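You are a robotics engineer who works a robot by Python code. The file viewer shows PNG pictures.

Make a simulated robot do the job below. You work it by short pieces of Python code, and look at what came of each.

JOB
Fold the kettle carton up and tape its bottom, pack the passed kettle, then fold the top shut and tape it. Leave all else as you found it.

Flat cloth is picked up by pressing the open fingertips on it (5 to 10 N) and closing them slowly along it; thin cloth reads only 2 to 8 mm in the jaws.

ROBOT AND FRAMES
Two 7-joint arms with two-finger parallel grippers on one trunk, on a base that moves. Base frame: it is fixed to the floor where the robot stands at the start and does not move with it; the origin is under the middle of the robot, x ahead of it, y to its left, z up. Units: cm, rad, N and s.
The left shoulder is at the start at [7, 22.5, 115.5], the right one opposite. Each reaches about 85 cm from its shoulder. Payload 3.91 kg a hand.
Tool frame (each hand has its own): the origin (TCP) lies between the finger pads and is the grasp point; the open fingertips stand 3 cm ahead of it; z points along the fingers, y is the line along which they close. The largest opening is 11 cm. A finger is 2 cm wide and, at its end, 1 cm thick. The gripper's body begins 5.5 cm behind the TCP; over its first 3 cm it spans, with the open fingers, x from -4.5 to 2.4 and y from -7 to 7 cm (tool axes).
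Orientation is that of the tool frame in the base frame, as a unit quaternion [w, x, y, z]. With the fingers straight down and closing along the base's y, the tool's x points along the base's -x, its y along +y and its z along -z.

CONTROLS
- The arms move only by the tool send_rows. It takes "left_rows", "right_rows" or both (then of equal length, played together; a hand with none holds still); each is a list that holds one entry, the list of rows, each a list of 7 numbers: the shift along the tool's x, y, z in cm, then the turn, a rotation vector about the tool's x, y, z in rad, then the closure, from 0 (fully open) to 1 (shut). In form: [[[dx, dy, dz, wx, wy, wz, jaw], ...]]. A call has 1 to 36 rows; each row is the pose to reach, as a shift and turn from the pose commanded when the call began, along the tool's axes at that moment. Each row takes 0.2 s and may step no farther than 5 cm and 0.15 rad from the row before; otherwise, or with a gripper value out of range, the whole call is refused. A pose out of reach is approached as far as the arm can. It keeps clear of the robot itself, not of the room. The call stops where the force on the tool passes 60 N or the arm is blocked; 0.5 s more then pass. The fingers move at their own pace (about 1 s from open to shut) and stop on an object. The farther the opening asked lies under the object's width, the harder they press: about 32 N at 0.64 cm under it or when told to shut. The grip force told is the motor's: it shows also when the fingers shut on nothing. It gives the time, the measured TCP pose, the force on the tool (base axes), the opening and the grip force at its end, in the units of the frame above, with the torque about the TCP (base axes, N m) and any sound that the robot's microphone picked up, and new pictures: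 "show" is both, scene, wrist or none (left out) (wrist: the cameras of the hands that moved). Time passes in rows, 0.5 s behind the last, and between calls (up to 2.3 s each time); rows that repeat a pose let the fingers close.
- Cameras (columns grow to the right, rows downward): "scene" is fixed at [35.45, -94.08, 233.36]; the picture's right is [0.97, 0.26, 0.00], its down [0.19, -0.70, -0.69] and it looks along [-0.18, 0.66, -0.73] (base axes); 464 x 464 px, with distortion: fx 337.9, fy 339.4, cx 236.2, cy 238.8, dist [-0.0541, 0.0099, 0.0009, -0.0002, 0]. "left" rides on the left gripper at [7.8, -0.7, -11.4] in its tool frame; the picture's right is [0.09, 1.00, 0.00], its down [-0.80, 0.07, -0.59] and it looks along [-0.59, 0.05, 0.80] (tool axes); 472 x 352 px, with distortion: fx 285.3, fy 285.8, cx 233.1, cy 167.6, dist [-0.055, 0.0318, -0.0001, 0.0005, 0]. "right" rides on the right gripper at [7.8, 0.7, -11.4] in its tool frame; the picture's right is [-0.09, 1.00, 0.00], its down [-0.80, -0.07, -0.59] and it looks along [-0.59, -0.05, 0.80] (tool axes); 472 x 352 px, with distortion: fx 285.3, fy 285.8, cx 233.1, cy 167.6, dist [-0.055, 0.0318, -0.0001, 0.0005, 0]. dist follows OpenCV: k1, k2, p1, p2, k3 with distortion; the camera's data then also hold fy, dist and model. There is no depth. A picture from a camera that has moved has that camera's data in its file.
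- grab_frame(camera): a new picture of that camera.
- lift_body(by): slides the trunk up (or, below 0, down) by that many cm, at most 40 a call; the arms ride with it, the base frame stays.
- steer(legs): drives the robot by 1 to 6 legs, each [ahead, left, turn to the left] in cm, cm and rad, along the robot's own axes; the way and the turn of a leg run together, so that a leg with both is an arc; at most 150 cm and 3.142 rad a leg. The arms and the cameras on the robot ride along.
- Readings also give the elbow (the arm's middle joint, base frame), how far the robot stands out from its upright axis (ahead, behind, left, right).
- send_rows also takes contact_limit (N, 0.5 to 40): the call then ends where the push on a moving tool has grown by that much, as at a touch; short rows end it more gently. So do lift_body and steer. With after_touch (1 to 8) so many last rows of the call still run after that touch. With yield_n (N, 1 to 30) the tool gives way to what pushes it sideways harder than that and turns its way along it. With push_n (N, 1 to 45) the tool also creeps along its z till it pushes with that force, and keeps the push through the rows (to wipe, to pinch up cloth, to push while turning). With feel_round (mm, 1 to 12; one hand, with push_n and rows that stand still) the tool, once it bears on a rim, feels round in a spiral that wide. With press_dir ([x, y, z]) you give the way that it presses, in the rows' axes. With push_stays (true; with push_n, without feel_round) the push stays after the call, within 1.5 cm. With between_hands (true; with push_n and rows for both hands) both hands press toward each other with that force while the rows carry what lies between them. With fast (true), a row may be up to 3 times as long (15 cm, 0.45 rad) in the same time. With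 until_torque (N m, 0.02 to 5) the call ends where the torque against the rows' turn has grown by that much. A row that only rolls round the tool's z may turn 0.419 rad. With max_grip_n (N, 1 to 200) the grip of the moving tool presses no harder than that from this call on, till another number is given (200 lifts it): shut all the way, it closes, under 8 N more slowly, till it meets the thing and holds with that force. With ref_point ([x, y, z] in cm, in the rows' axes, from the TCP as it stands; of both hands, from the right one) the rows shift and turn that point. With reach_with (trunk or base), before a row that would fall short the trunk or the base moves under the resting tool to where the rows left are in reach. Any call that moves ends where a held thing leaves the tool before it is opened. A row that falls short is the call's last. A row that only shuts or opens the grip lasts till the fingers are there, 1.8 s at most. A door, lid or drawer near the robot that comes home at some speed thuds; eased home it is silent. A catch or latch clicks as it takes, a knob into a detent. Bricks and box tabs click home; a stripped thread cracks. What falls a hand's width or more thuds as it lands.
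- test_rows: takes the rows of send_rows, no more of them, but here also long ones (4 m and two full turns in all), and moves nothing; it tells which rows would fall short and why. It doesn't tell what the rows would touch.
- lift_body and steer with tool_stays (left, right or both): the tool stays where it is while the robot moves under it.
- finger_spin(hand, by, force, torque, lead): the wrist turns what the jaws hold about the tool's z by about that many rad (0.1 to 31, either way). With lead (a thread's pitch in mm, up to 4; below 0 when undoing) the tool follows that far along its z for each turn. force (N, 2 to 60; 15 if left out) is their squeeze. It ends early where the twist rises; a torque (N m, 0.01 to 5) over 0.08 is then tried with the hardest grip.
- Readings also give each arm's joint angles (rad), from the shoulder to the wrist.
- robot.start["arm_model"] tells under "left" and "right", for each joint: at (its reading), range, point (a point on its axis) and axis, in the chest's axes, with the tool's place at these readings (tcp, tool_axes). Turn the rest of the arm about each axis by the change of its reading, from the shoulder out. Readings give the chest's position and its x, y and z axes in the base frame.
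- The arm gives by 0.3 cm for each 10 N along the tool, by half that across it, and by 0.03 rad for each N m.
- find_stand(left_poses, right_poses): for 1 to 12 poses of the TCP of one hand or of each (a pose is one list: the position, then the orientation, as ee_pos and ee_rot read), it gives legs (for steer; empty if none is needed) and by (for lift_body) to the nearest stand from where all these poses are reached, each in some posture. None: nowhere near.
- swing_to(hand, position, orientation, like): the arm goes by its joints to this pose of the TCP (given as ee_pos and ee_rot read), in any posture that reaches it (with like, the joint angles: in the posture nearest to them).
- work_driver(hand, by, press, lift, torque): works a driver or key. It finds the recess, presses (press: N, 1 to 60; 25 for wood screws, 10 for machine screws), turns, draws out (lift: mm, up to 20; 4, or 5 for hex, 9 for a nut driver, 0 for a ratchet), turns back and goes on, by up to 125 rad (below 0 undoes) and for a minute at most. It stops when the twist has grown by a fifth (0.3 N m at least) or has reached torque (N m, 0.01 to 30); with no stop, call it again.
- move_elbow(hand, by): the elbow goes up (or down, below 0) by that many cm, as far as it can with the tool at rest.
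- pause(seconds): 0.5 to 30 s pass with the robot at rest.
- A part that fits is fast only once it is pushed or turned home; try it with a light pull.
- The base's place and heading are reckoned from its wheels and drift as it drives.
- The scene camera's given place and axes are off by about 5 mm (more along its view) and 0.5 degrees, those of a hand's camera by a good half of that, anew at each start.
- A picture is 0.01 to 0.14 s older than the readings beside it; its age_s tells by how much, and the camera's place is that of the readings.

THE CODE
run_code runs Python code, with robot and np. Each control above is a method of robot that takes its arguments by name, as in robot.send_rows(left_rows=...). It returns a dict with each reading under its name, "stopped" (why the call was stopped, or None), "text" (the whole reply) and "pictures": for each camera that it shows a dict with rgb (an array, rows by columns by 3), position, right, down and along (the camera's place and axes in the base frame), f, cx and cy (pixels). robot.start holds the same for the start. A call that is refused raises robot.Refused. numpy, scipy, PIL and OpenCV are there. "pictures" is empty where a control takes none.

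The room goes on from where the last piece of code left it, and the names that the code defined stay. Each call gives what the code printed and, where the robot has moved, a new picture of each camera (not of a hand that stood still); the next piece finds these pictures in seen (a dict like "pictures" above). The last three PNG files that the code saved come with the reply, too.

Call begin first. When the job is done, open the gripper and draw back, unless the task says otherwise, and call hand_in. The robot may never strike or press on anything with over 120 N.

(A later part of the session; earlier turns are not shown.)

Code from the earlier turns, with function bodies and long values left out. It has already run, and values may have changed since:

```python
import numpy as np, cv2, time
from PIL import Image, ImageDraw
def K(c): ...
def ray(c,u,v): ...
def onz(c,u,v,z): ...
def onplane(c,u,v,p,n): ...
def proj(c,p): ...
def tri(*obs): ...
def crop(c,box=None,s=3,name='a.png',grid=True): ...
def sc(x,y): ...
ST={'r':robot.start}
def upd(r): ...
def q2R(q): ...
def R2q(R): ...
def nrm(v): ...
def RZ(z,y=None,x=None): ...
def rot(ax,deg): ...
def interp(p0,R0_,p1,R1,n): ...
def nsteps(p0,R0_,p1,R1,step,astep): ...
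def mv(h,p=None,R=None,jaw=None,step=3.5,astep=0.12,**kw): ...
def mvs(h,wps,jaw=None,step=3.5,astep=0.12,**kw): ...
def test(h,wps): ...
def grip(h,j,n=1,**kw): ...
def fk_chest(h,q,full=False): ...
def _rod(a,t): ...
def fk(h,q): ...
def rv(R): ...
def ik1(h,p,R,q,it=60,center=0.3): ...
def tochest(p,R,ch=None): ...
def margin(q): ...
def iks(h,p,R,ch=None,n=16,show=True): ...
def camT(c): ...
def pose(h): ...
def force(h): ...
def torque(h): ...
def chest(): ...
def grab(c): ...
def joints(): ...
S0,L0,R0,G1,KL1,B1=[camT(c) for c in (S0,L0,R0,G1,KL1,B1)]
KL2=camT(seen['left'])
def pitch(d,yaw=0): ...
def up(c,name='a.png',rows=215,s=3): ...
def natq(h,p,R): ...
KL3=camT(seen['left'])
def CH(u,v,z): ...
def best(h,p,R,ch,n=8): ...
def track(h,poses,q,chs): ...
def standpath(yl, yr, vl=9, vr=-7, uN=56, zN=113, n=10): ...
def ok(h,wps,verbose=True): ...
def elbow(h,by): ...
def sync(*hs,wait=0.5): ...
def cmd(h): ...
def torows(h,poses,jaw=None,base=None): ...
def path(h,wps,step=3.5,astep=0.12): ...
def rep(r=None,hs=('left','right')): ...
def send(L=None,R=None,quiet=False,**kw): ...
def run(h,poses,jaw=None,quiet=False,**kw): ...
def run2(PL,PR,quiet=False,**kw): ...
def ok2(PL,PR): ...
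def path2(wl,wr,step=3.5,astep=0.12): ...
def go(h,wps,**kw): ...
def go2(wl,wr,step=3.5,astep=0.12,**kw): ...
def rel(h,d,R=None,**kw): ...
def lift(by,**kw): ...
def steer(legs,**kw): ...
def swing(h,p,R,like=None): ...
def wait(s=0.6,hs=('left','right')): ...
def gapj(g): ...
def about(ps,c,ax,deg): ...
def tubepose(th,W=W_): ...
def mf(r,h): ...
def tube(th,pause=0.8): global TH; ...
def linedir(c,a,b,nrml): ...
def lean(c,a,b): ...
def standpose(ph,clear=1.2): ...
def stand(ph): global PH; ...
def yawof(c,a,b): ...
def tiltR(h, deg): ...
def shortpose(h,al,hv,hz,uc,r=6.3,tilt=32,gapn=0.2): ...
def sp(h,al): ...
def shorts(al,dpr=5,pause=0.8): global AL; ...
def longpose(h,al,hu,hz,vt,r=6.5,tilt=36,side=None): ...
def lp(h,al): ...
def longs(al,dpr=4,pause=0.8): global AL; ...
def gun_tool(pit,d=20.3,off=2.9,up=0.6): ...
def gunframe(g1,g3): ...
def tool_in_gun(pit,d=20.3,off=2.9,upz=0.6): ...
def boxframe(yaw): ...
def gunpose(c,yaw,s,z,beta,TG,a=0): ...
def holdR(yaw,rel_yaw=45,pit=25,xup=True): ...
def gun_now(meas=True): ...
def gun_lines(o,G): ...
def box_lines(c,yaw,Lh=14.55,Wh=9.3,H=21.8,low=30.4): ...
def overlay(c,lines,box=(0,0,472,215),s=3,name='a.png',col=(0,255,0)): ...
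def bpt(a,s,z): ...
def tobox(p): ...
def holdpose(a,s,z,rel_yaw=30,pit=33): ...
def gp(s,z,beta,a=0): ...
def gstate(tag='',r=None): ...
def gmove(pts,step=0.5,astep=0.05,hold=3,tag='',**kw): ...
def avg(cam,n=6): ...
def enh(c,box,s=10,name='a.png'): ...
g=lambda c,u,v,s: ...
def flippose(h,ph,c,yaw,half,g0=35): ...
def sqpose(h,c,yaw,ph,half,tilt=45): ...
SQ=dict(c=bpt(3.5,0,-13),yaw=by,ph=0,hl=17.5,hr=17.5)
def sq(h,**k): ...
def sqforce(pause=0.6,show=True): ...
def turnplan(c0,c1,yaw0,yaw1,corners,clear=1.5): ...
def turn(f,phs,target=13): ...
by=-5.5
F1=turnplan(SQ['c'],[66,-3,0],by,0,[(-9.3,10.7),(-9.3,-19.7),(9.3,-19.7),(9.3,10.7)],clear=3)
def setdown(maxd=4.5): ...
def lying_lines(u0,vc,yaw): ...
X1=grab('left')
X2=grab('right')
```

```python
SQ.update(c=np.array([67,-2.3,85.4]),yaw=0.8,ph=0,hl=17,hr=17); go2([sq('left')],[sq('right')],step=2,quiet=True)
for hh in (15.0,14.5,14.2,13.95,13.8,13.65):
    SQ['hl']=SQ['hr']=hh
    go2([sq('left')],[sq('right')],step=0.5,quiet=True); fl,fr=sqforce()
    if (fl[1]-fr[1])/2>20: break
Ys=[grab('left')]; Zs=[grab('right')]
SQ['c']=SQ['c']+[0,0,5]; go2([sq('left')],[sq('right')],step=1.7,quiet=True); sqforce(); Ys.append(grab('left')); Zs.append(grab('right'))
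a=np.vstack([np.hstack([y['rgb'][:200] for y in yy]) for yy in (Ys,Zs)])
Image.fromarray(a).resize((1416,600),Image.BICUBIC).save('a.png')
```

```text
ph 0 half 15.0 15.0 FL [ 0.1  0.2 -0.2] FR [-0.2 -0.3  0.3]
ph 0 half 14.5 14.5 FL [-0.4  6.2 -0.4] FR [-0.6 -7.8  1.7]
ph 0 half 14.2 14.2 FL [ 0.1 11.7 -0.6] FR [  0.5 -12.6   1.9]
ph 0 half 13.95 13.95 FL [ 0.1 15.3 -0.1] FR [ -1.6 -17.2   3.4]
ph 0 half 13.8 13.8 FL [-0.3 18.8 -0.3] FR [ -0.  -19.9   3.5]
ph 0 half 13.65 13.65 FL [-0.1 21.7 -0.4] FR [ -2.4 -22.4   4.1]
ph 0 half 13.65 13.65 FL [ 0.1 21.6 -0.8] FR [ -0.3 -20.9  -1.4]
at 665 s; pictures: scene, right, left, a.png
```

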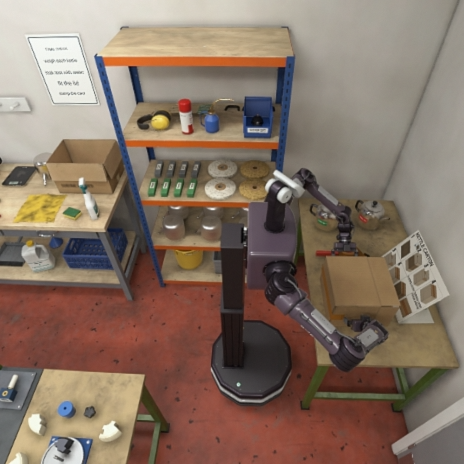

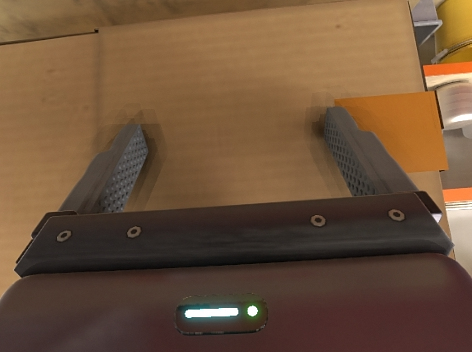

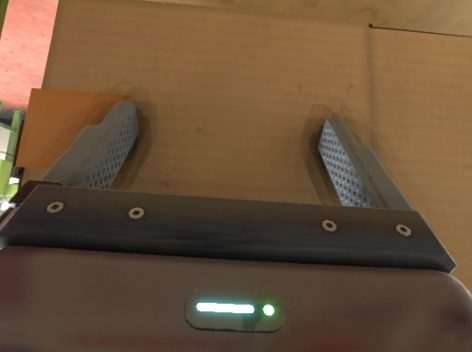

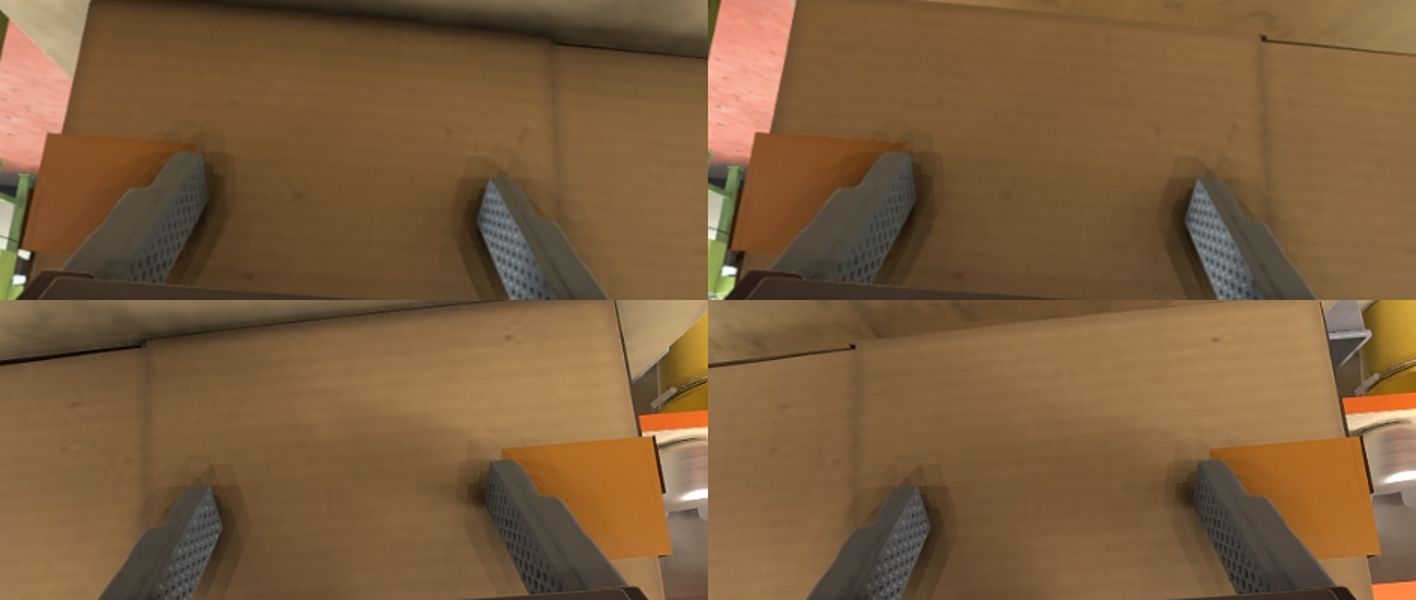

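```python
F2=turnplan(SQ['c'],[66,-1,0],0.8,0,[(-12,-9.4),(-12,9.4),(18.4,-9.4),(18.4,9.4)],clear=4)
turn(F2,[15,30,45,60,75,90],target=20); joints()
X1=grab('left');X2=grab('right')
setdown(5.5)
```

```text
ph 15 half 13.65 13.65 FL [-0.2 22.8 -0.6] FR [  0.1 -22.9  -1.3]
ph 30 half 13.78 13.78 FL [ 0.  19.7 -0.8] FR [ -0.4 -19.6  -1.7]
ph 45 half 13.76 13.76 FL [ 0.1 20.6 -0.5] FR [ -0.3 -20.8  -1.4]
ph 60 half 13.8 13.8 FL [-0.1 20.1 -0.3] FR [ -0.  -19.8  -0.8]
ph 75 half 13.79 13.79 FL [-0.  20.1  0.3] FR [ -0.3 -19.6   0.5]
ph 90 half 13.79 13.79 FL [-0.3 20.8 -0.9] FR [  0.1 -20.4  -0.6]
left [ 0.67  1.06 -1.92  1.41  1.07  0.49 -0.28] elbow [ 35.  39. 119.]
right [ 0.75  0.81 -2.04  1.55  1.05  0.17 -0.52] elbow [ 40. -52. 116.]
base [18.64 -9.24] hd 0.69 chest [ 19.16  -8.87 132.76] [-82.1, 11.9]
z 90.9 Fz -0.1 0.2
z 89.9 Fz 0.4 0.2
at 682 s; pictures: scene, right, left
```

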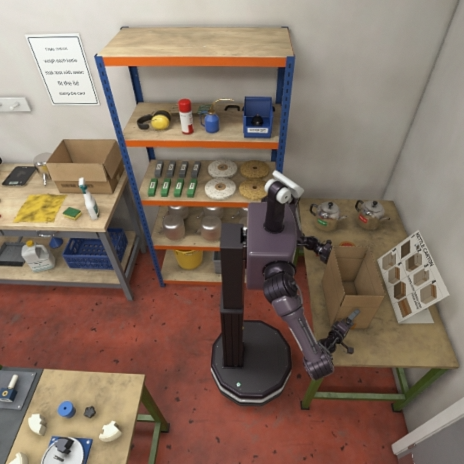

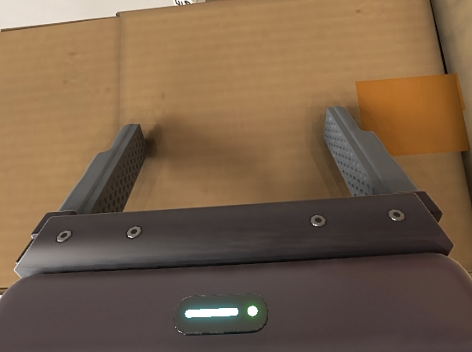

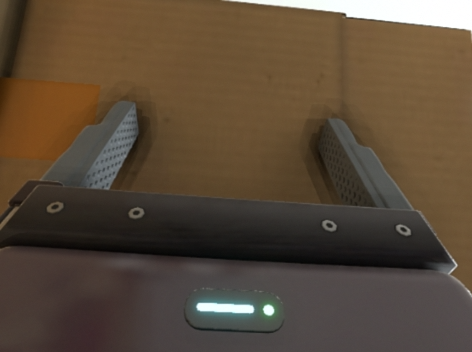

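```python
SQ['c']=SQ['c']+[0,0,-1.0]; go2([sq('left')],[sq('right')],step=0.3,quiet=True); sqforce()
SQ['hl']=SQ['hr']=15.2; go2([sq('left')],[sq('right')],step=0.25,quiet=True); sqforce()
SQ['hl']=SQ['hr']=19; go2([sq('left')],[sq('right')],step=1,quiet=True)
SQ['c']=np.array([66,-1,103.]); SQ['ph']=45; SQ['hl']=SQ['hr']=20; go2([sq('left')],[sq('right')],step=2.5,quiet=True)
lift(10)
go2([([66,15,118],tiltR('left',25))],[([66,-17,118],tiltR('right',25))],step=2.5,quiet=True); wait(0.5); joints()
X1=grab('left');X2=grab('right')
crop(X1,(0,0,472,215),3,'a.png');crop(X2,(0,0,472,215),3,'b.png')
```

```text
ph 90 half 13.81 13.81 FL [ 0.2 20.2  1. ] FR [ -0.1 -19.3   0.4]
ph 90 half 15.2 15.2 FL [ 0.2 -0.1 -0.2] FR [-0.2  0.2  0.3]
L p [ 65.1   21.93 113.83] z [ 0.5  -0.71 -0.5 ] x [ 0.5   0.71 -0.5 ] F [-0.2 -0.1  1. ] T [-0.   -0.02 -0.02] gap 10.55 g 0.0
R p [ 65.13 -23.73 113.85] z [ 0.5  0.7 -0.5] x [ 0.5  -0.71 -0.5 ] F [ 0.2  0.4 -0.2] T [ 0.01 -0.01 -0.03] gap 10.52 g 0.1
L p [ 66.1   14.93 118.02] z [-0.   -0.42 -0.91] x [-0.01  0.91 -0.42] F [0.1 0.2 0.1] T [ 0.02 -0.01  0.  ] gap 10.55 g 0.1
R p [ 65.97 -17.08 117.97] z [-0.    0.43 -0.9 ] x [ 0.   -0.9  -0.43] F [ 0.3 -0.6  0. ] T [-0.02 -0.03  0.  ] gap 10.52 g 0.1
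  extra {'left_mean force': [-0.01, -0.11, 0.14], 'right_mean force': [0.17, 0.07, 0.12]}
left [ 1.55  1.12 -1.56  1.79 -1.29  0.33  0.7 ] elbow [ 40.  40. 143.]
right [ 1.7   0.81 -1.76  1.87 -1.05  0.26  1.13] elbow [ 48. -51. 146.]
base [18.64 -9.24] hd 0.69 chest [ 19.29  -8.78 142.9 ] [-92.5, 1.5]
at 694 s; pictures: scene, right, left, a.png, b.png
```

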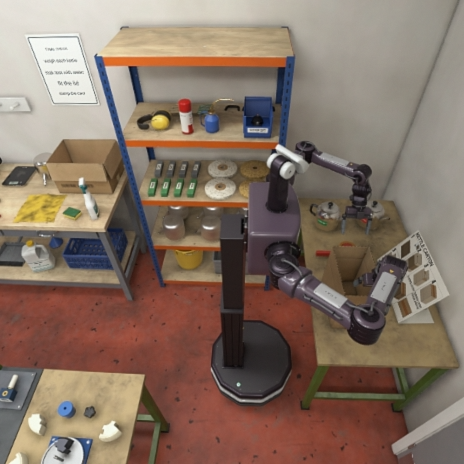

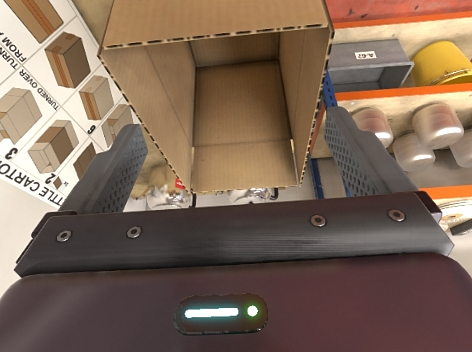

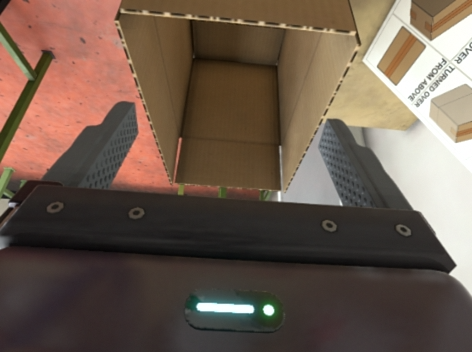

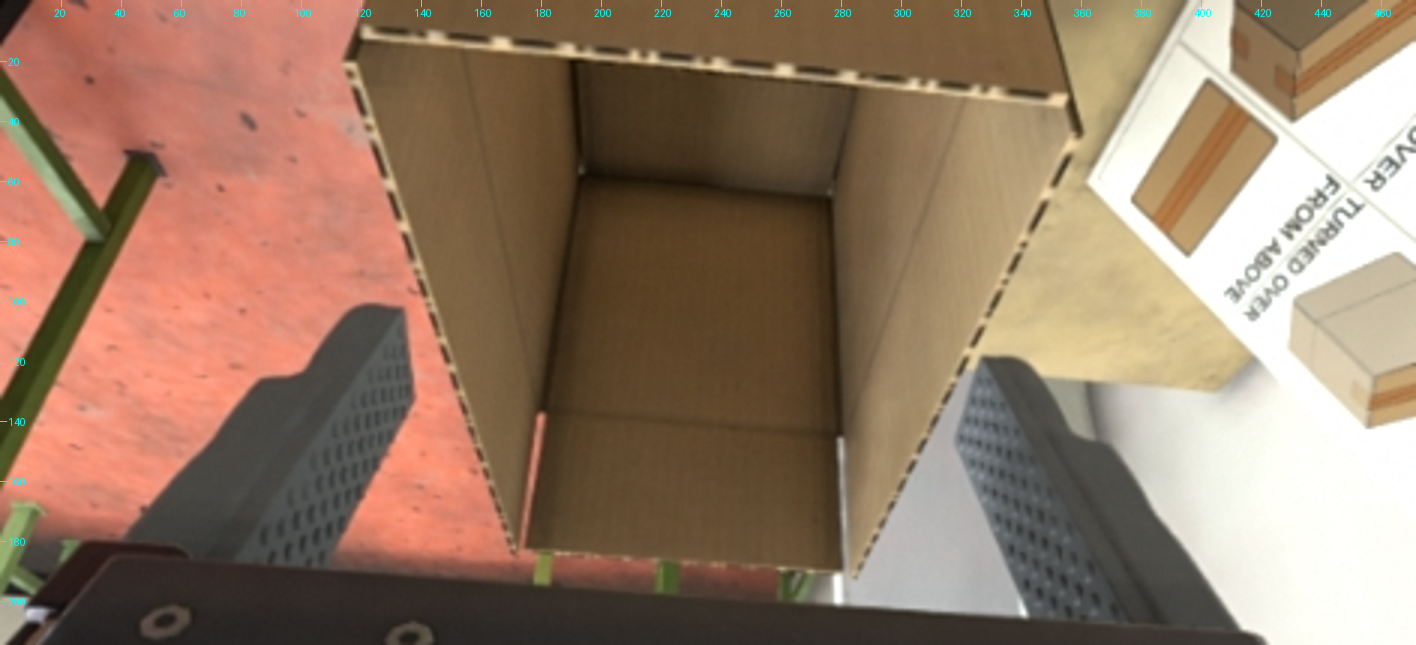

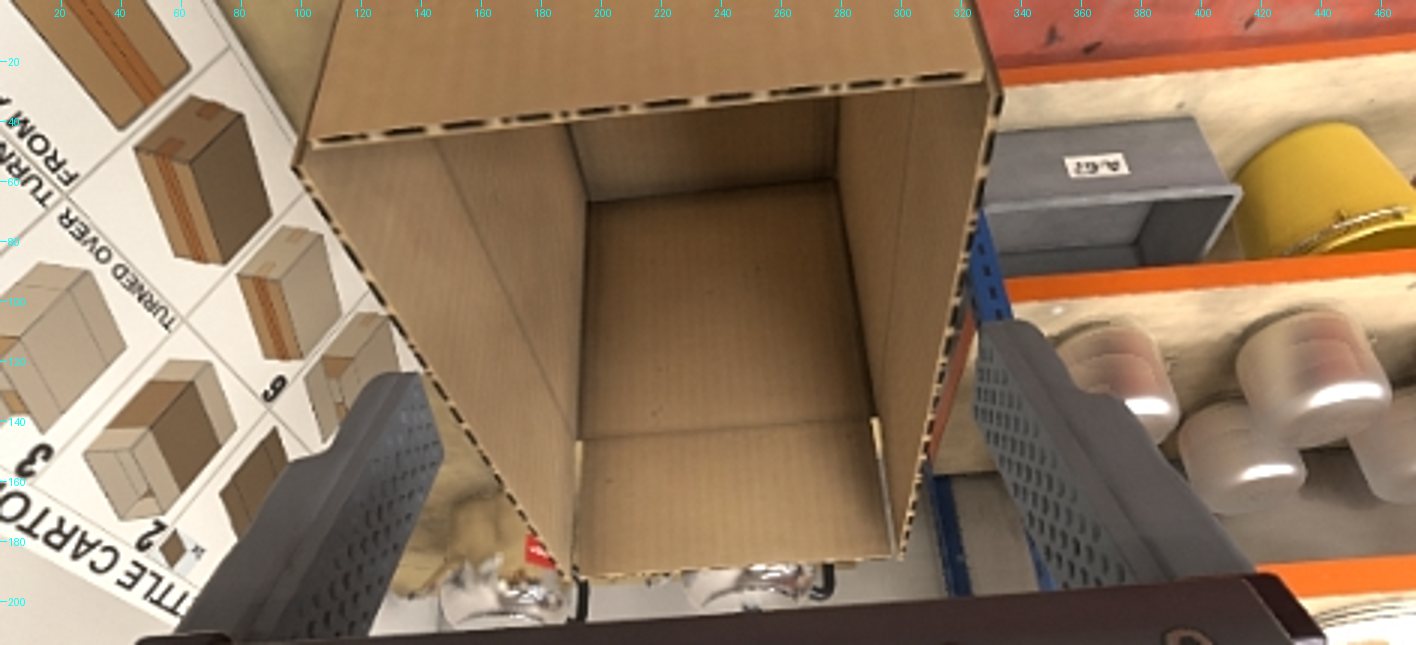

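```python
c=grab('scene'); crop(c,(0,0,464,464),2,'a.png')
```

```text
at 694 s; pictures: a.png
```

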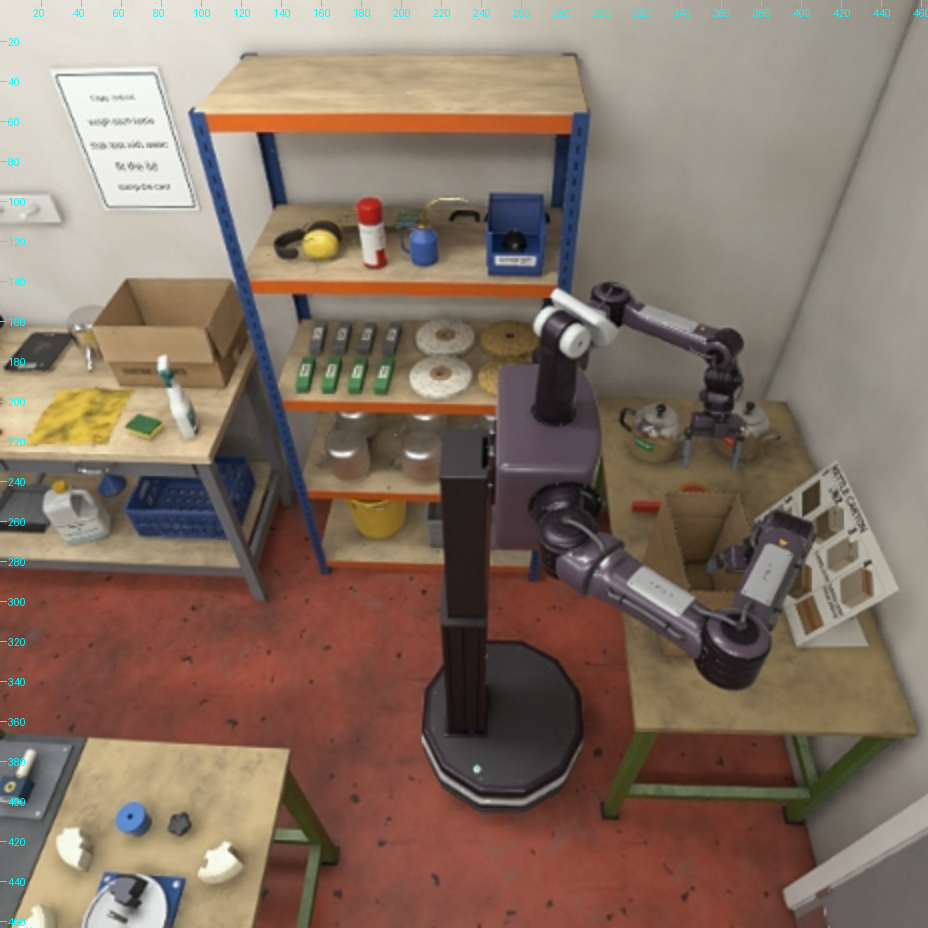

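```python
crop(KL1,(0,0,472,260),2,'a.png'); crop(KL2,(0,0,472,260),2,'b.png'); crop(KL3,(0,0,472,260),2,'c.png')
for k in (KL1,KL2,KL3): print(k['position'],k['along'])
joints()
```

```text
[ 49.33  39.3  118.42] [ 0.66  0.06 -0.75]
[ 49.05  55.62 133.36] [ 0.63  0.21 -0.75]
[ 47.69  45.79 130.15] [ 0.71  0.06 -0.7 ]
left [ 1.55  1.12 -1.56  1.79 -1.29  0.33  0.7 ] elbow [ 40.  40. 143.]
right [ 1.7   0.81 -1.76  1.87 -1.05  0.26  1.13] elbow [ 48. -51. 146.]
base [18.64 -9.24] hd 0.69 chest [ 19.29  -8.78 142.9 ] [-92.5, 1.5]
at 694 s; pictures: a.png, b.png, c.png
```

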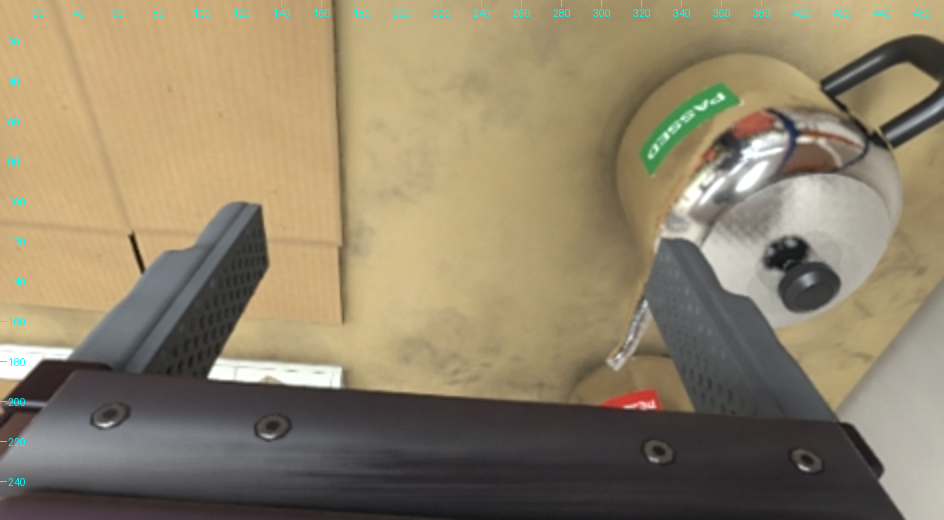

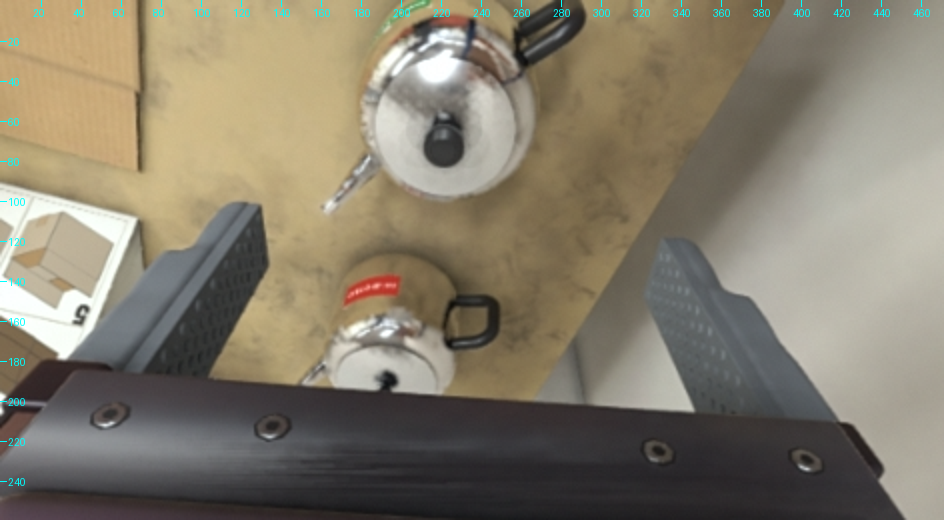

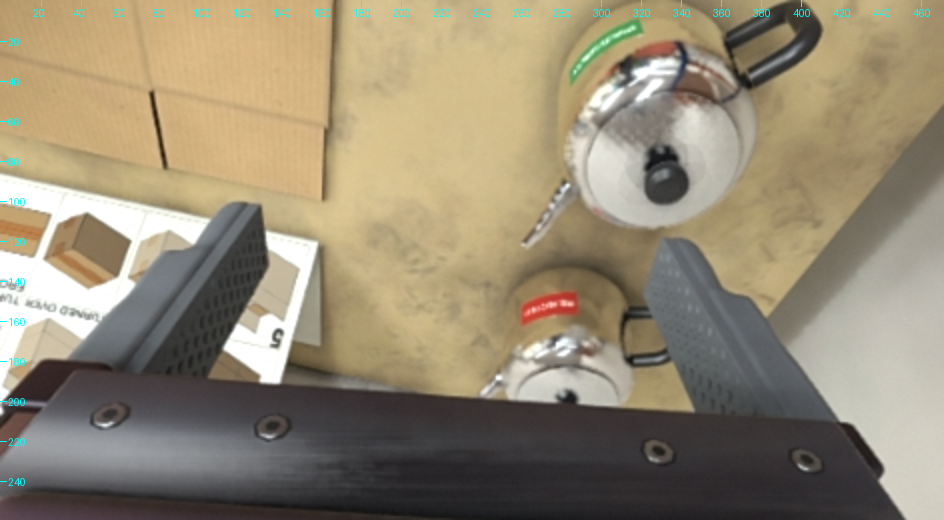

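```python
def Rdown(a): return RZ([0,0,-1],x=[np.cos(np.radians(a)),np.sin(np.radians(a)),0])
print(ok('left',[((66,35,119),Rdown(120)),((65.7,57.6,116),Rdown(143)),((65.7,57.6,93),Rdown(143))]))
q=np.array(ST['r']['left_joint angles'])
ps=path('left',[((66,35,119),Rdown(120)),((65.7,57.6,116),Rdown(143)),((65.7,57.6,93),Rdown(143))],6,0.2)
ms,els,qs=track('left',ps,q,chest()); print(ms.round(2)); print(els.round(0))
go('left',[((66,35,119),Rdown(120))]); joints()
```

```text
TEST: left hand would fall short: row 9 (row 9: joint 3, 4 at its end (1 is at the shoulder); short by 2.6 cm and 0.0 rad; the last pose is in reach with the trunk moved by -15.0 cm; with reach_with the robot looks for a place from which the rows are in reach)
False
[  0.23   0.15   0.08   0.04   0.05   0.06   0.08   0.13   0.2    0.17   0.03 -12.7 ]
[[ 39.  40. 147.]
 [ 39.  40. 147.]
 [ 38.  40. 148.]
 [ 38.  40. 149.]
 [ 38.  41. 148.]
 [ 38.  40. 148.]
 [ 40.  40. 147.]
 [ 45.  36. 145.]
 [ 46.  36. 142.]
 [ 46.  35. 138.]
 [ 46.  34. 134.]
 [ 45.  35. 133.]]
L p [ 66.17  35.22 119.12] z [-0.  0. -1.] x [-0.5   0.86  0.  ] F [0.6 0.8 1.1] T [-0.01 -0.02 -0.02] gap 10.55 g 0.0
left [ 2.08  1.16 -2.16  1.56 -1.45  0.19  0.87] elbow [ 38.  40. 149.]
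right [ 1.7   0.81 -1.76  1.87 -1.05  0.26  1.13] elbow [ 48. -52. 146.]
base [18.64 -9.24] hd 0.69 chest [ 19.4   -8.64 143.1 ] [-92.5, 1.5]
at 696 s; pictures: scene, left
```

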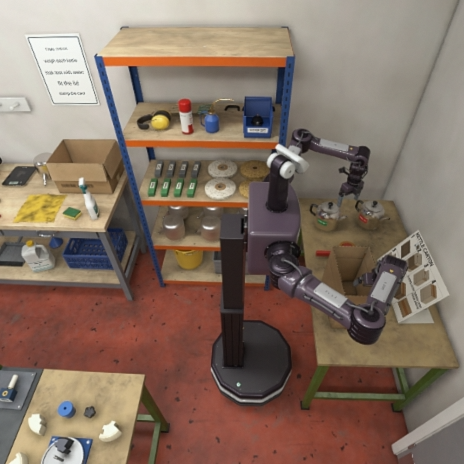

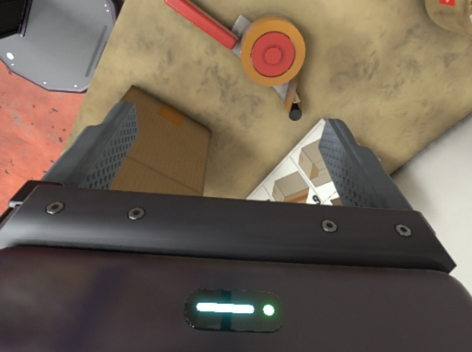

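```python
for cz in (135,131,127):
    ch=CH(19.4,-8.7,cz)
    print('chest',cz)
    for p,a in [((65.7,57.6,93),143),((65.7,57.6,128),143),((66,30,128),110),((66,-0.5,128),90),((66,-0.5,94),90)]:
        print('  ',p,a,best('left',np.array(p),Rdown(a),ch))
```

```text
chest 135
   (65.7, 57.6, 93) 143 [(0.5, [0.6, 0.6, 0.6, 0.7, -0.0, -1.5, -1.4], [42.0, 31.0, 116.0]), (0.49, [0.7, 0.7, 0.6, 0.5, -0.6, -1.4, -0.9], [41.0, 34.0, 119.0])]
   (65.7, 57.6, 128) 143 [(0.19, [2.4, 0.6, 2.4, 0.9, 0.6, 1.3, 2.2], [42.0, 32.0, 152.0]), (0.06, [-0.7, 2.5, -0.4, 0.8, -0.7, 1.3, 1.1], [43.0, 32.0, 152.0])]
   (66, 30, 128) 110 [(0.21, [2.6, -0.2, 2.3, 1.7, 1.0, 0.9, 2.1], [43.0, 9.0, 159.0]), (0.07, [-0.3, 2.5, 0.3, 1.7, -1.2, 0.8, 0.9], [36.0, 31.0, 157.0])]
   (66, -0.5, 128) 90 []
   (66, -0.5, 94) 90 [(0.35, [1.5, 0.4, -2.0, 1.5, -1.1, -0.0, 1.2], [55.0, 22.0, 133.0]), (0.17, [0.2, 0.0, -0.5, 1.6, 0.4, -1.8, -1.5], [34.0, 13.0, 106.0])]
chest 131
   (65.7, 57.6, 93) 143 [(0.46, [0.7, 0.8, 0.6, 0.5, -0.9, -1.5, -0.6], [41.0, 35.0, 117.0]), (0.21, [1.4, 0.9, -2.4, 0.4, -1.0, 0.8, 0.7], [46.0, 36.0, 127.0])]
   (65.7, 57.6, 128) 143 [(0.01, [-0.7, 2.6, -0.5, 0.8, -0.6, 1.4, 1.2], [43.0, 31.0, 149.0])]
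   (66, 30, 128) 110 [(0.25, [2.6, -0.2, 2.3, 1.6, 1.0, 1.0, 2.1], [41.0, 10.0, 157.0]), (0.0, [-0.3, 2.6, 0.2, 1.6, -1.3, 0.9, 0.8], [35.0, 29.0, 155.0])]
   (66, -0.5, 128) 90 [(0.28, [2.6, 0.2, -2.2, 1.6, -1.2, 1.0, 1.2], [42.0, 19.0, 156.0])]
   (66, -0.5, 94) 90 [(0.35, [1.7, 0.4, -2.1, 1.6, -1.1, 0.1, 1.2], [55.0, 23.0, 133.0]), (0.06, [0.2, 0.0, -0.5, 1.7, 0.4, -1.9, -1.5], [35.0, 13.0, 102.0])]
chest 127
   (65.7, 57.6, 93) 143 [(0.33, [0.7, 0.7, 0.7, 0.7, -0.9, -1.7, -0.7], [42.0, 34.0, 111.0]), (0.08, [1.7, 0.7, 2.5, 0.7, 0.9, 0.8, 2.4], [48.0, 34.0, 129.0])]
   (65.7, 57.6, 128) 143 [(0.1, [-0.7, 2.5, -0.7, 0.6, 0.7, 1.6, 2.2], [41.0, 33.0, 144.0])]
   (66, 30, 128) 110 []
   (66, -0.5, 128) 90 [(0.26, [2.7, 0.2, -2.3, 1.6, -1.2, 1.1, 1.2], [40.0, 17.0, 153.0])]
   (66, -0.5, 94) 90 [(0.35, [1.8, 0.4, -2.1, 1.7, -1.1, 0.2, 1.3], [54.0, 23.0, 132.0])]
at 696 s; pictures: none, as the robot has not moved
```

```python
go('right',[((62,-33,126),tiltR('right',35))])
go('left',[((65.7,50.5,117),Rdown(143))]); joints()
steer([[0,7,0]]); joints()
c=grab('left'); crop(c,(0,0,472,260),2,'a.png')
```

```text
R p [ 61.73 -32.93 125.5 ] z [-0.    0.58 -0.82] x [ 0.01 -0.82 -0.58] F [ 0.3 -0.4  1. ] T [ 0.04  0.02 -0.01] gap 10.52 g 0.0
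L p [ 65.91  50.41 117.22] z [-0. -0. -1.] x [-0.8  0.6  0. ] F [ 0.1  0.3 -0.4] T [ 0.04 -0.04  0.  ] gap 10.55 g 0.1
left [ 1.96  1.14 -2.22  1.01 -1.41  0.29  0.75] elbow [ 38.  40. 148.]
right [ 1.81  1.36 -1.67  1.98 -1.26  0.58  0.75] elbow [ 34. -60. 145.]
base [18.64 -9.24] hd 0.69 chest [ 19.32  -8.73 143.27] [-92.5, 1.5]
L p [ 65.75  57.68 117.05] z [-0.01 -0.01 -1.  ] x [-0.8  0.6  0. ] F [0.1 0.7 0. ] T [ 0.01  0.01 -0.01] gap 10.55 g 0.1
R p [ 61.65 -25.69 125.79] z [-0.    0.57 -0.82] x [ 0.   -0.82 -0.57] F [-0.8  0.8 -0.3] T [-0.01 -0.01  0.03] gap 10.52 g 0.1
left [ 1.96  1.14 -2.22  1.01 -1.41  0.29  0.76] elbow [ 38.  47. 147.]
right [ 1.81  1.36 -1.67  1.97 -1.26  0.58  0.76] elbow [ 35. -53. 145.]
base [18.78 -1.97] hd 0.63 chest [ 19.24  -2.04 143.23] [-92.8, 1.2]
at 702 s; pictures: scene, right, left, a.png
```

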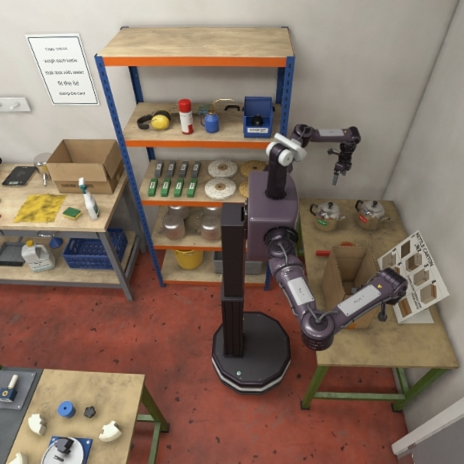

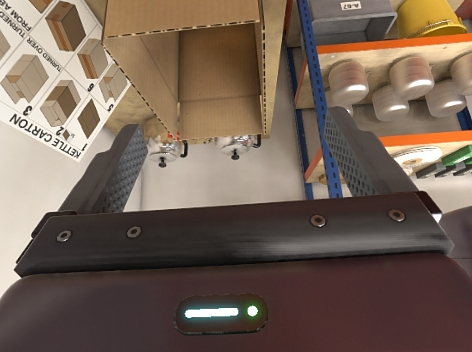

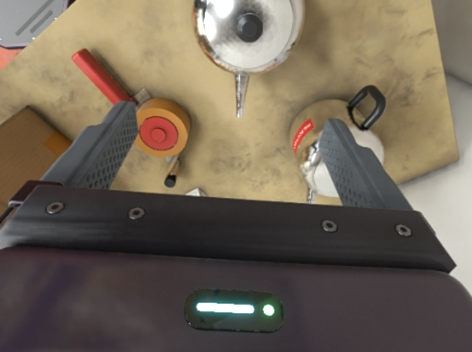

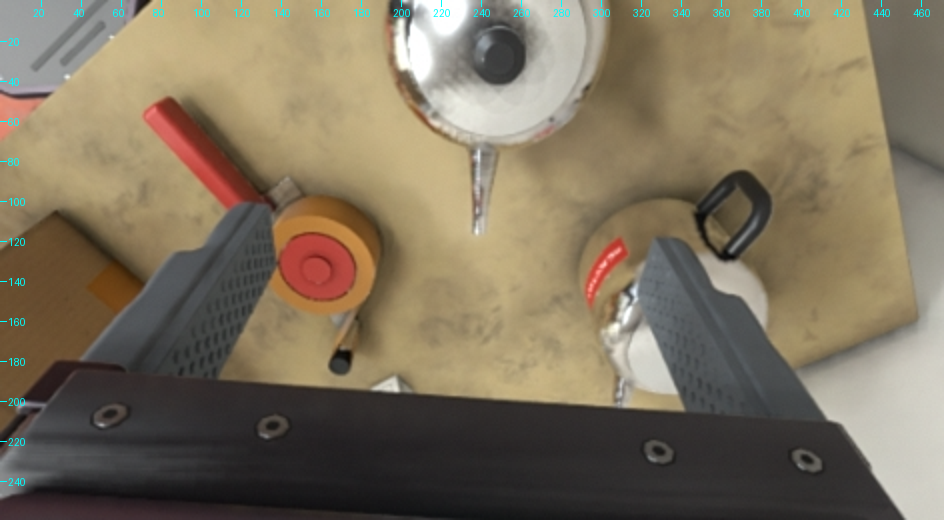

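```python
KA=c
lift(-10,tool_stays='right'); joints()
KB=avg('left',3); crop(KB,(150,0,350,160),5,'a.png'); crop(KA,(180,0,320,125),6,'b.png')
print(onz(KA,249,26,94.3))
```

```text
L p [ 65.79  57.16 107.17] z [-0. -0. -1.] x [-0.8  0.6  0. ] F [ 0.5 -0.   0.3] T [0.02 0.01 0.  ] gap 10.55 g 0.0
R p [ 61.67 -25.94 125.64] z [-0.    0.58 -0.82] x [ 0.   -0.82 -0.58] F [-0.5  1.7 -0.1] T [0.03 0.01 0.03] gap 10.52 g 0.0
left [ 1.97  1.14 -2.23  1.01 -1.41  0.29  0.76] elbow [ 39.  47. 138.]
right [ 2.08  1.28 -1.66  1.91 -1.46  0.74  0.8 ] elbow [ 35. -53. 138.]
base [18.77 -1.96] hd 0.63 chest [ 19.15  -1.86 133.24] [-82.8, 11.2]
[65.07 59.6  94.3 ]
at 705 s; pictures: scene, left, a.png, b.png
```

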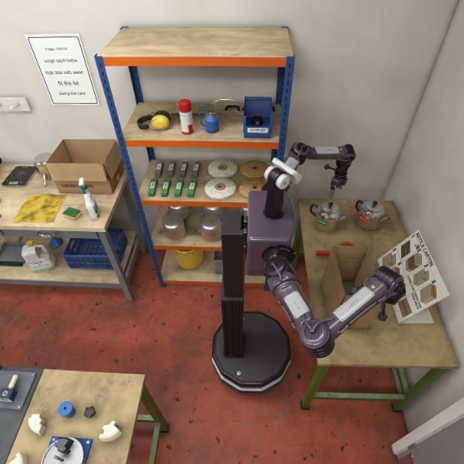

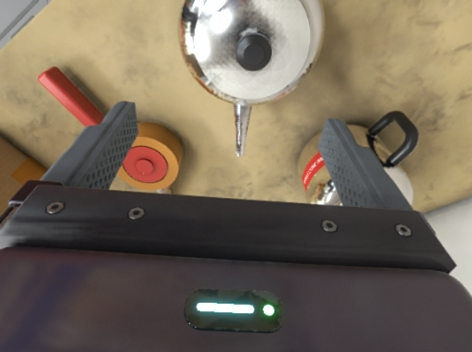

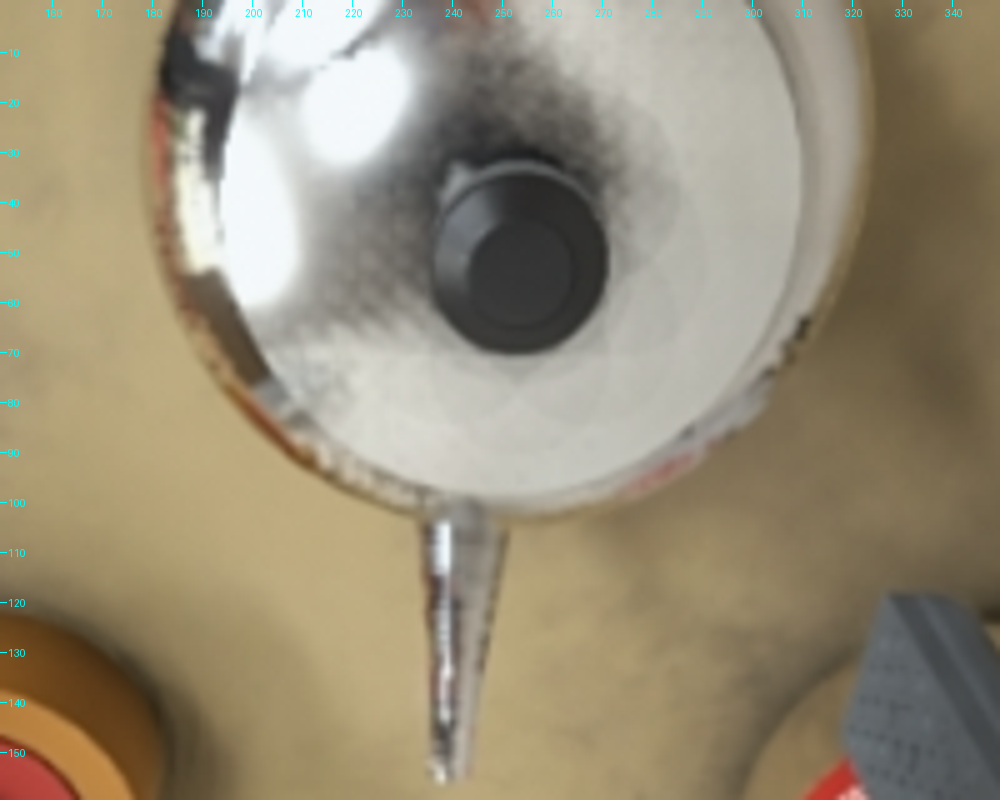

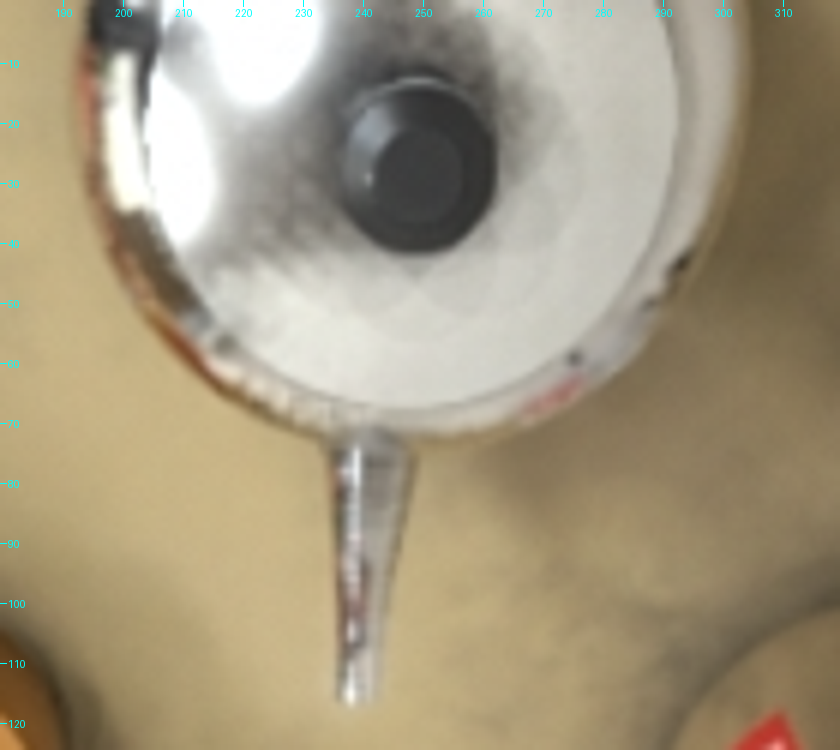

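```python
print(tri((KA,249,28.3),(KB,253.3,54)), tri((KA,239,116.5),(KB,239.3,155)))
Rk=Rdown(143)
go('left',[((54,56,106),Rk)]); KC=avg('left',3); crop(KC,(0,0,472,230),2,'a.png'); joints()
```

```text
(array([65.27, 59.49, 94.33]), [0.0, 0.0]) (array([75.76, 51.82, 89.86]), [0.0, 0.0])
TEST: left hand would fall short: row 2 (row 2: joint 3, 5 at its end (1 is at the shoulder); short by 3.6 cm and 0.0 rad; another posture of the arm reaches the last pose; with reach_with the robot looks for a place from which the rows are in reach)
Traceback (most recent call last):
  File "code123", line 3, in <module>
    go('left',[((54,56,106),Rk)]); KC=avg('left',3); crop(KC,(0,0,472,230),2,'a.png'); joints()
    ~~^^^^^^^^^^^^^^^^^^^^^^^^^^^
  File "code27", line 73, in go
    if not ok(h,wps): raise RuntimeError('not in reach')
                      ^^^^^^^^^^^^^^^^^^^^^^^^^^^^^^^^^^
RuntimeError: not in reach
at 705 s; pictures: scene
```

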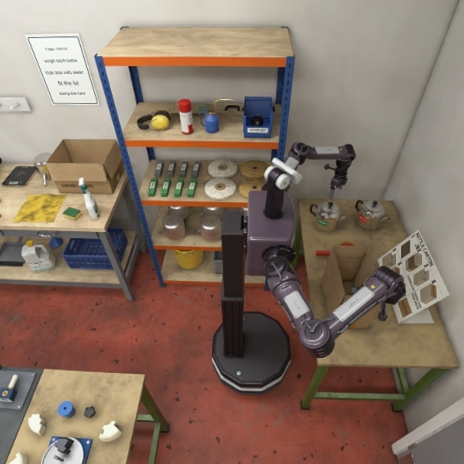

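```python
def circ(c,r,z): return [np.array([c[0]+r*np.cos(t),c[1]+r*np.sin(t),z]) for t in np.linspace(0,2*np.pi,25)]
kc=(65.7,59.2)
overlay(KL1,[circ(kc,0.9,94.3),circ(kc,1.45,93.3),circ(kc,0.7,91.0),circ(kc,5.5,89.3),circ(kc,7.2,75.9)],(290,0,472,200),5,'a.png')
crop(KL1,(290,0,472,200),5,'b.png')
kc=(65.27,59.49)
overlay(KB,[circ(kc,0.9,94.3),circ(kc,1.45,93.3),circ(kc,5.5,89.3),circ(kc,7.2,83)],(150,0,350,160),5,'c.png')
```

```text
at 705 s; pictures: a.png, b.png, c.png
```

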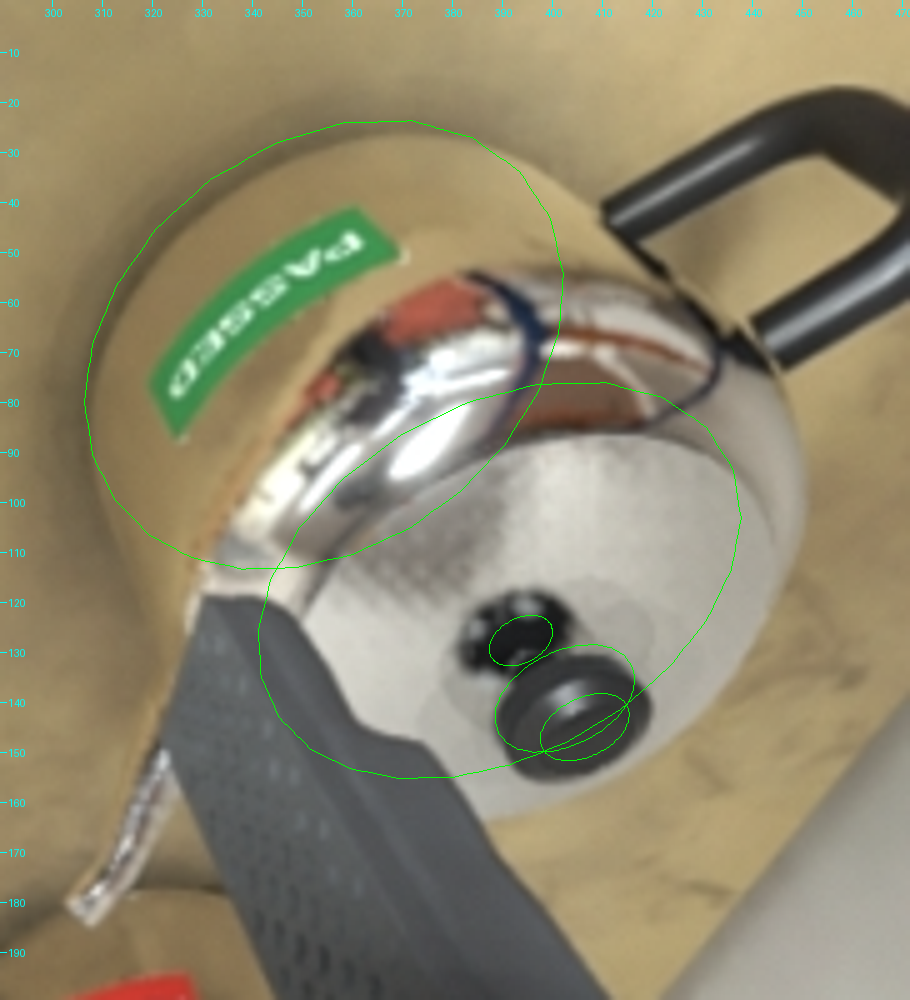

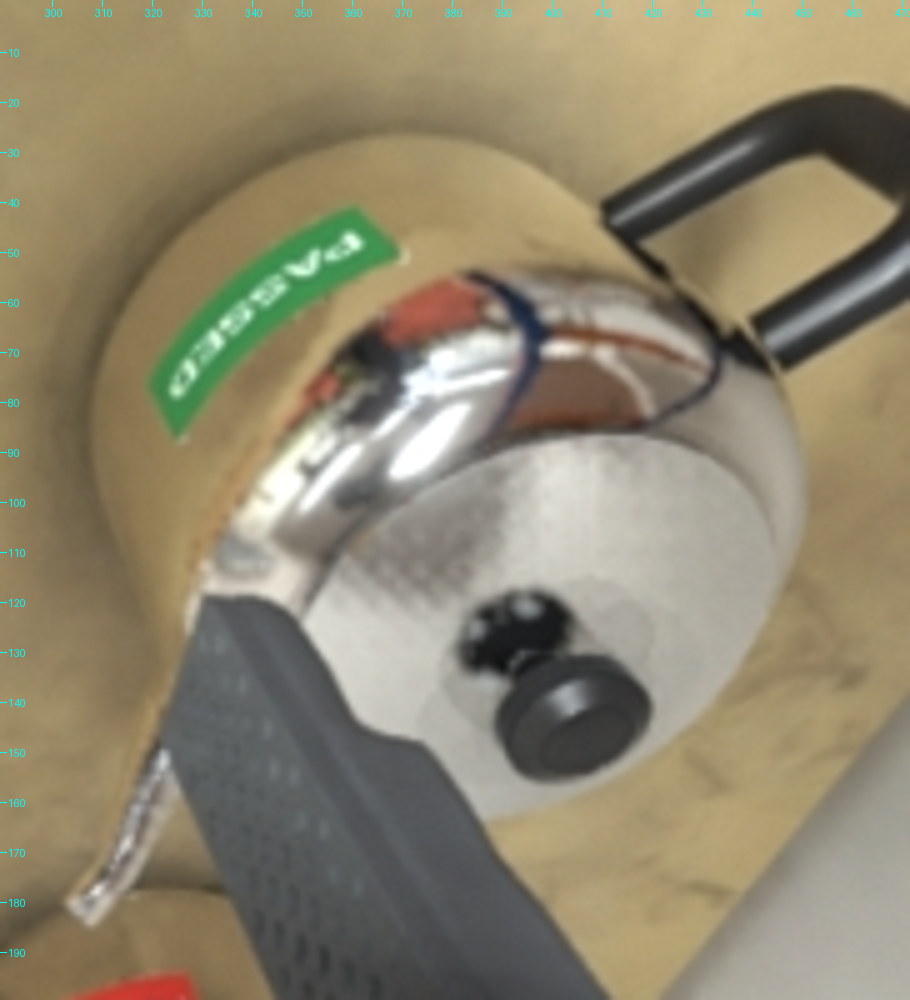

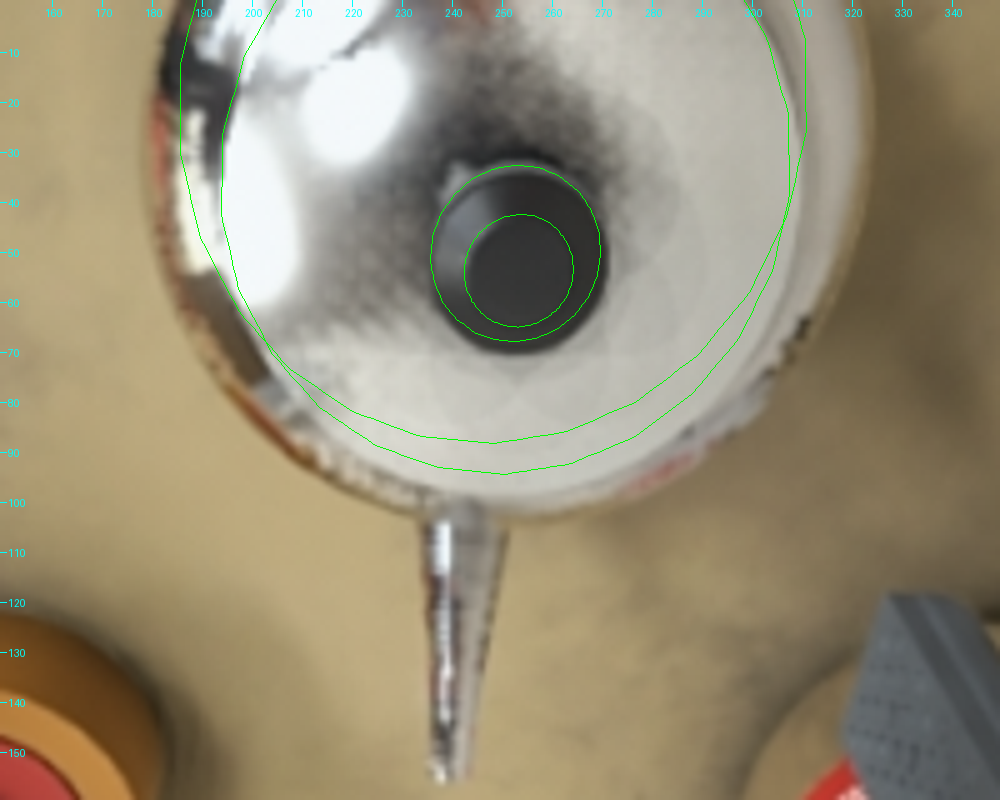

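```python
print(np.degrees(np.arctan2(59.49-51.82,65.27-75.76)))
Rk=Rdown(143.8)
lift(-4,tool_stays='right')
grip('left',gapj(5.5))
go('left',[((65.27,59.49,99),Rk)]); joints()
r=wait(0.8,('left',)); F0=mf(r,'left'); print(F0)
KD=avg('left',3); crop(KD,(140,0,340,200),4,'a.png')
print(onz(KD,240,100,94.3), proj(KD,(65.27,59.49,94.33)))
```

```text
143.82675365833188
L p [ 65.79  57.28 103.13] z [-0. -0. -1.] x [-0.8  0.6  0. ] F [-0.1  0.1 -1. ] T [-0.02  0.    0.  ] gap 10.55 g 0.1
R p [ 61.66 -26.   125.6 ] z [-0.    0.58 -0.82] x [ 0.   -0.82 -0.58] F [-0.1 -0.3 -0.2] T [-0.01 -0.01 -0.01] gap 10.52 g 0.0
L p [ 65.78  57.38 103.23] z [-0.01 -0.   -1.  ] x [-0.8   0.61  0.  ] F [-0.7 -0.9  0.5] T [-0.03  0.01 -0.01] gap 5.55 g 0.1
  extra {'left_mean force': [0.09, -0.05, 0.12], 'right_mean force': [0.12, 0.09, 0.09]}
L p [65.34 59.5  99.06] z [-0.01  0.01 -1.  ] x [-0.81  0.59  0.01] F [-0.5 -0.9 -1. ] T [-0.02  0.03  0.  ] gap 5.55 g 0.0
left [ 1.82  1.13 -2.21  0.93 -1.3   0.32  0.73] elbow [ 39.  47. 132.]
right [ 2.35  1.22 -1.88  1.87 -1.46  0.84  0.81] elbow [ 35. -52. 137.]
base [18.78 -1.96] hd 0.63 chest [ 19.28  -1.88 129.38] [-78.8, 15.2]
L p [65.16 59.54 99.1 ] z [-0.  0. -1.] x [-0.81  0.59  0.01] F [-0.6  0.2 -0.2] T [0.01 0.02 0.03] gap 5.55 g 0.0
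  extra {'left_mean force': [-0.1, -0.01, 0.13], 'right_mean force': [-0.14, 0.32, 0.22]}
[-0.1   0.01  0.13]
[64.57 60.33 94.3 ] [234.02 115.82]
at 711 s; pictures: scene, left, a.png
```

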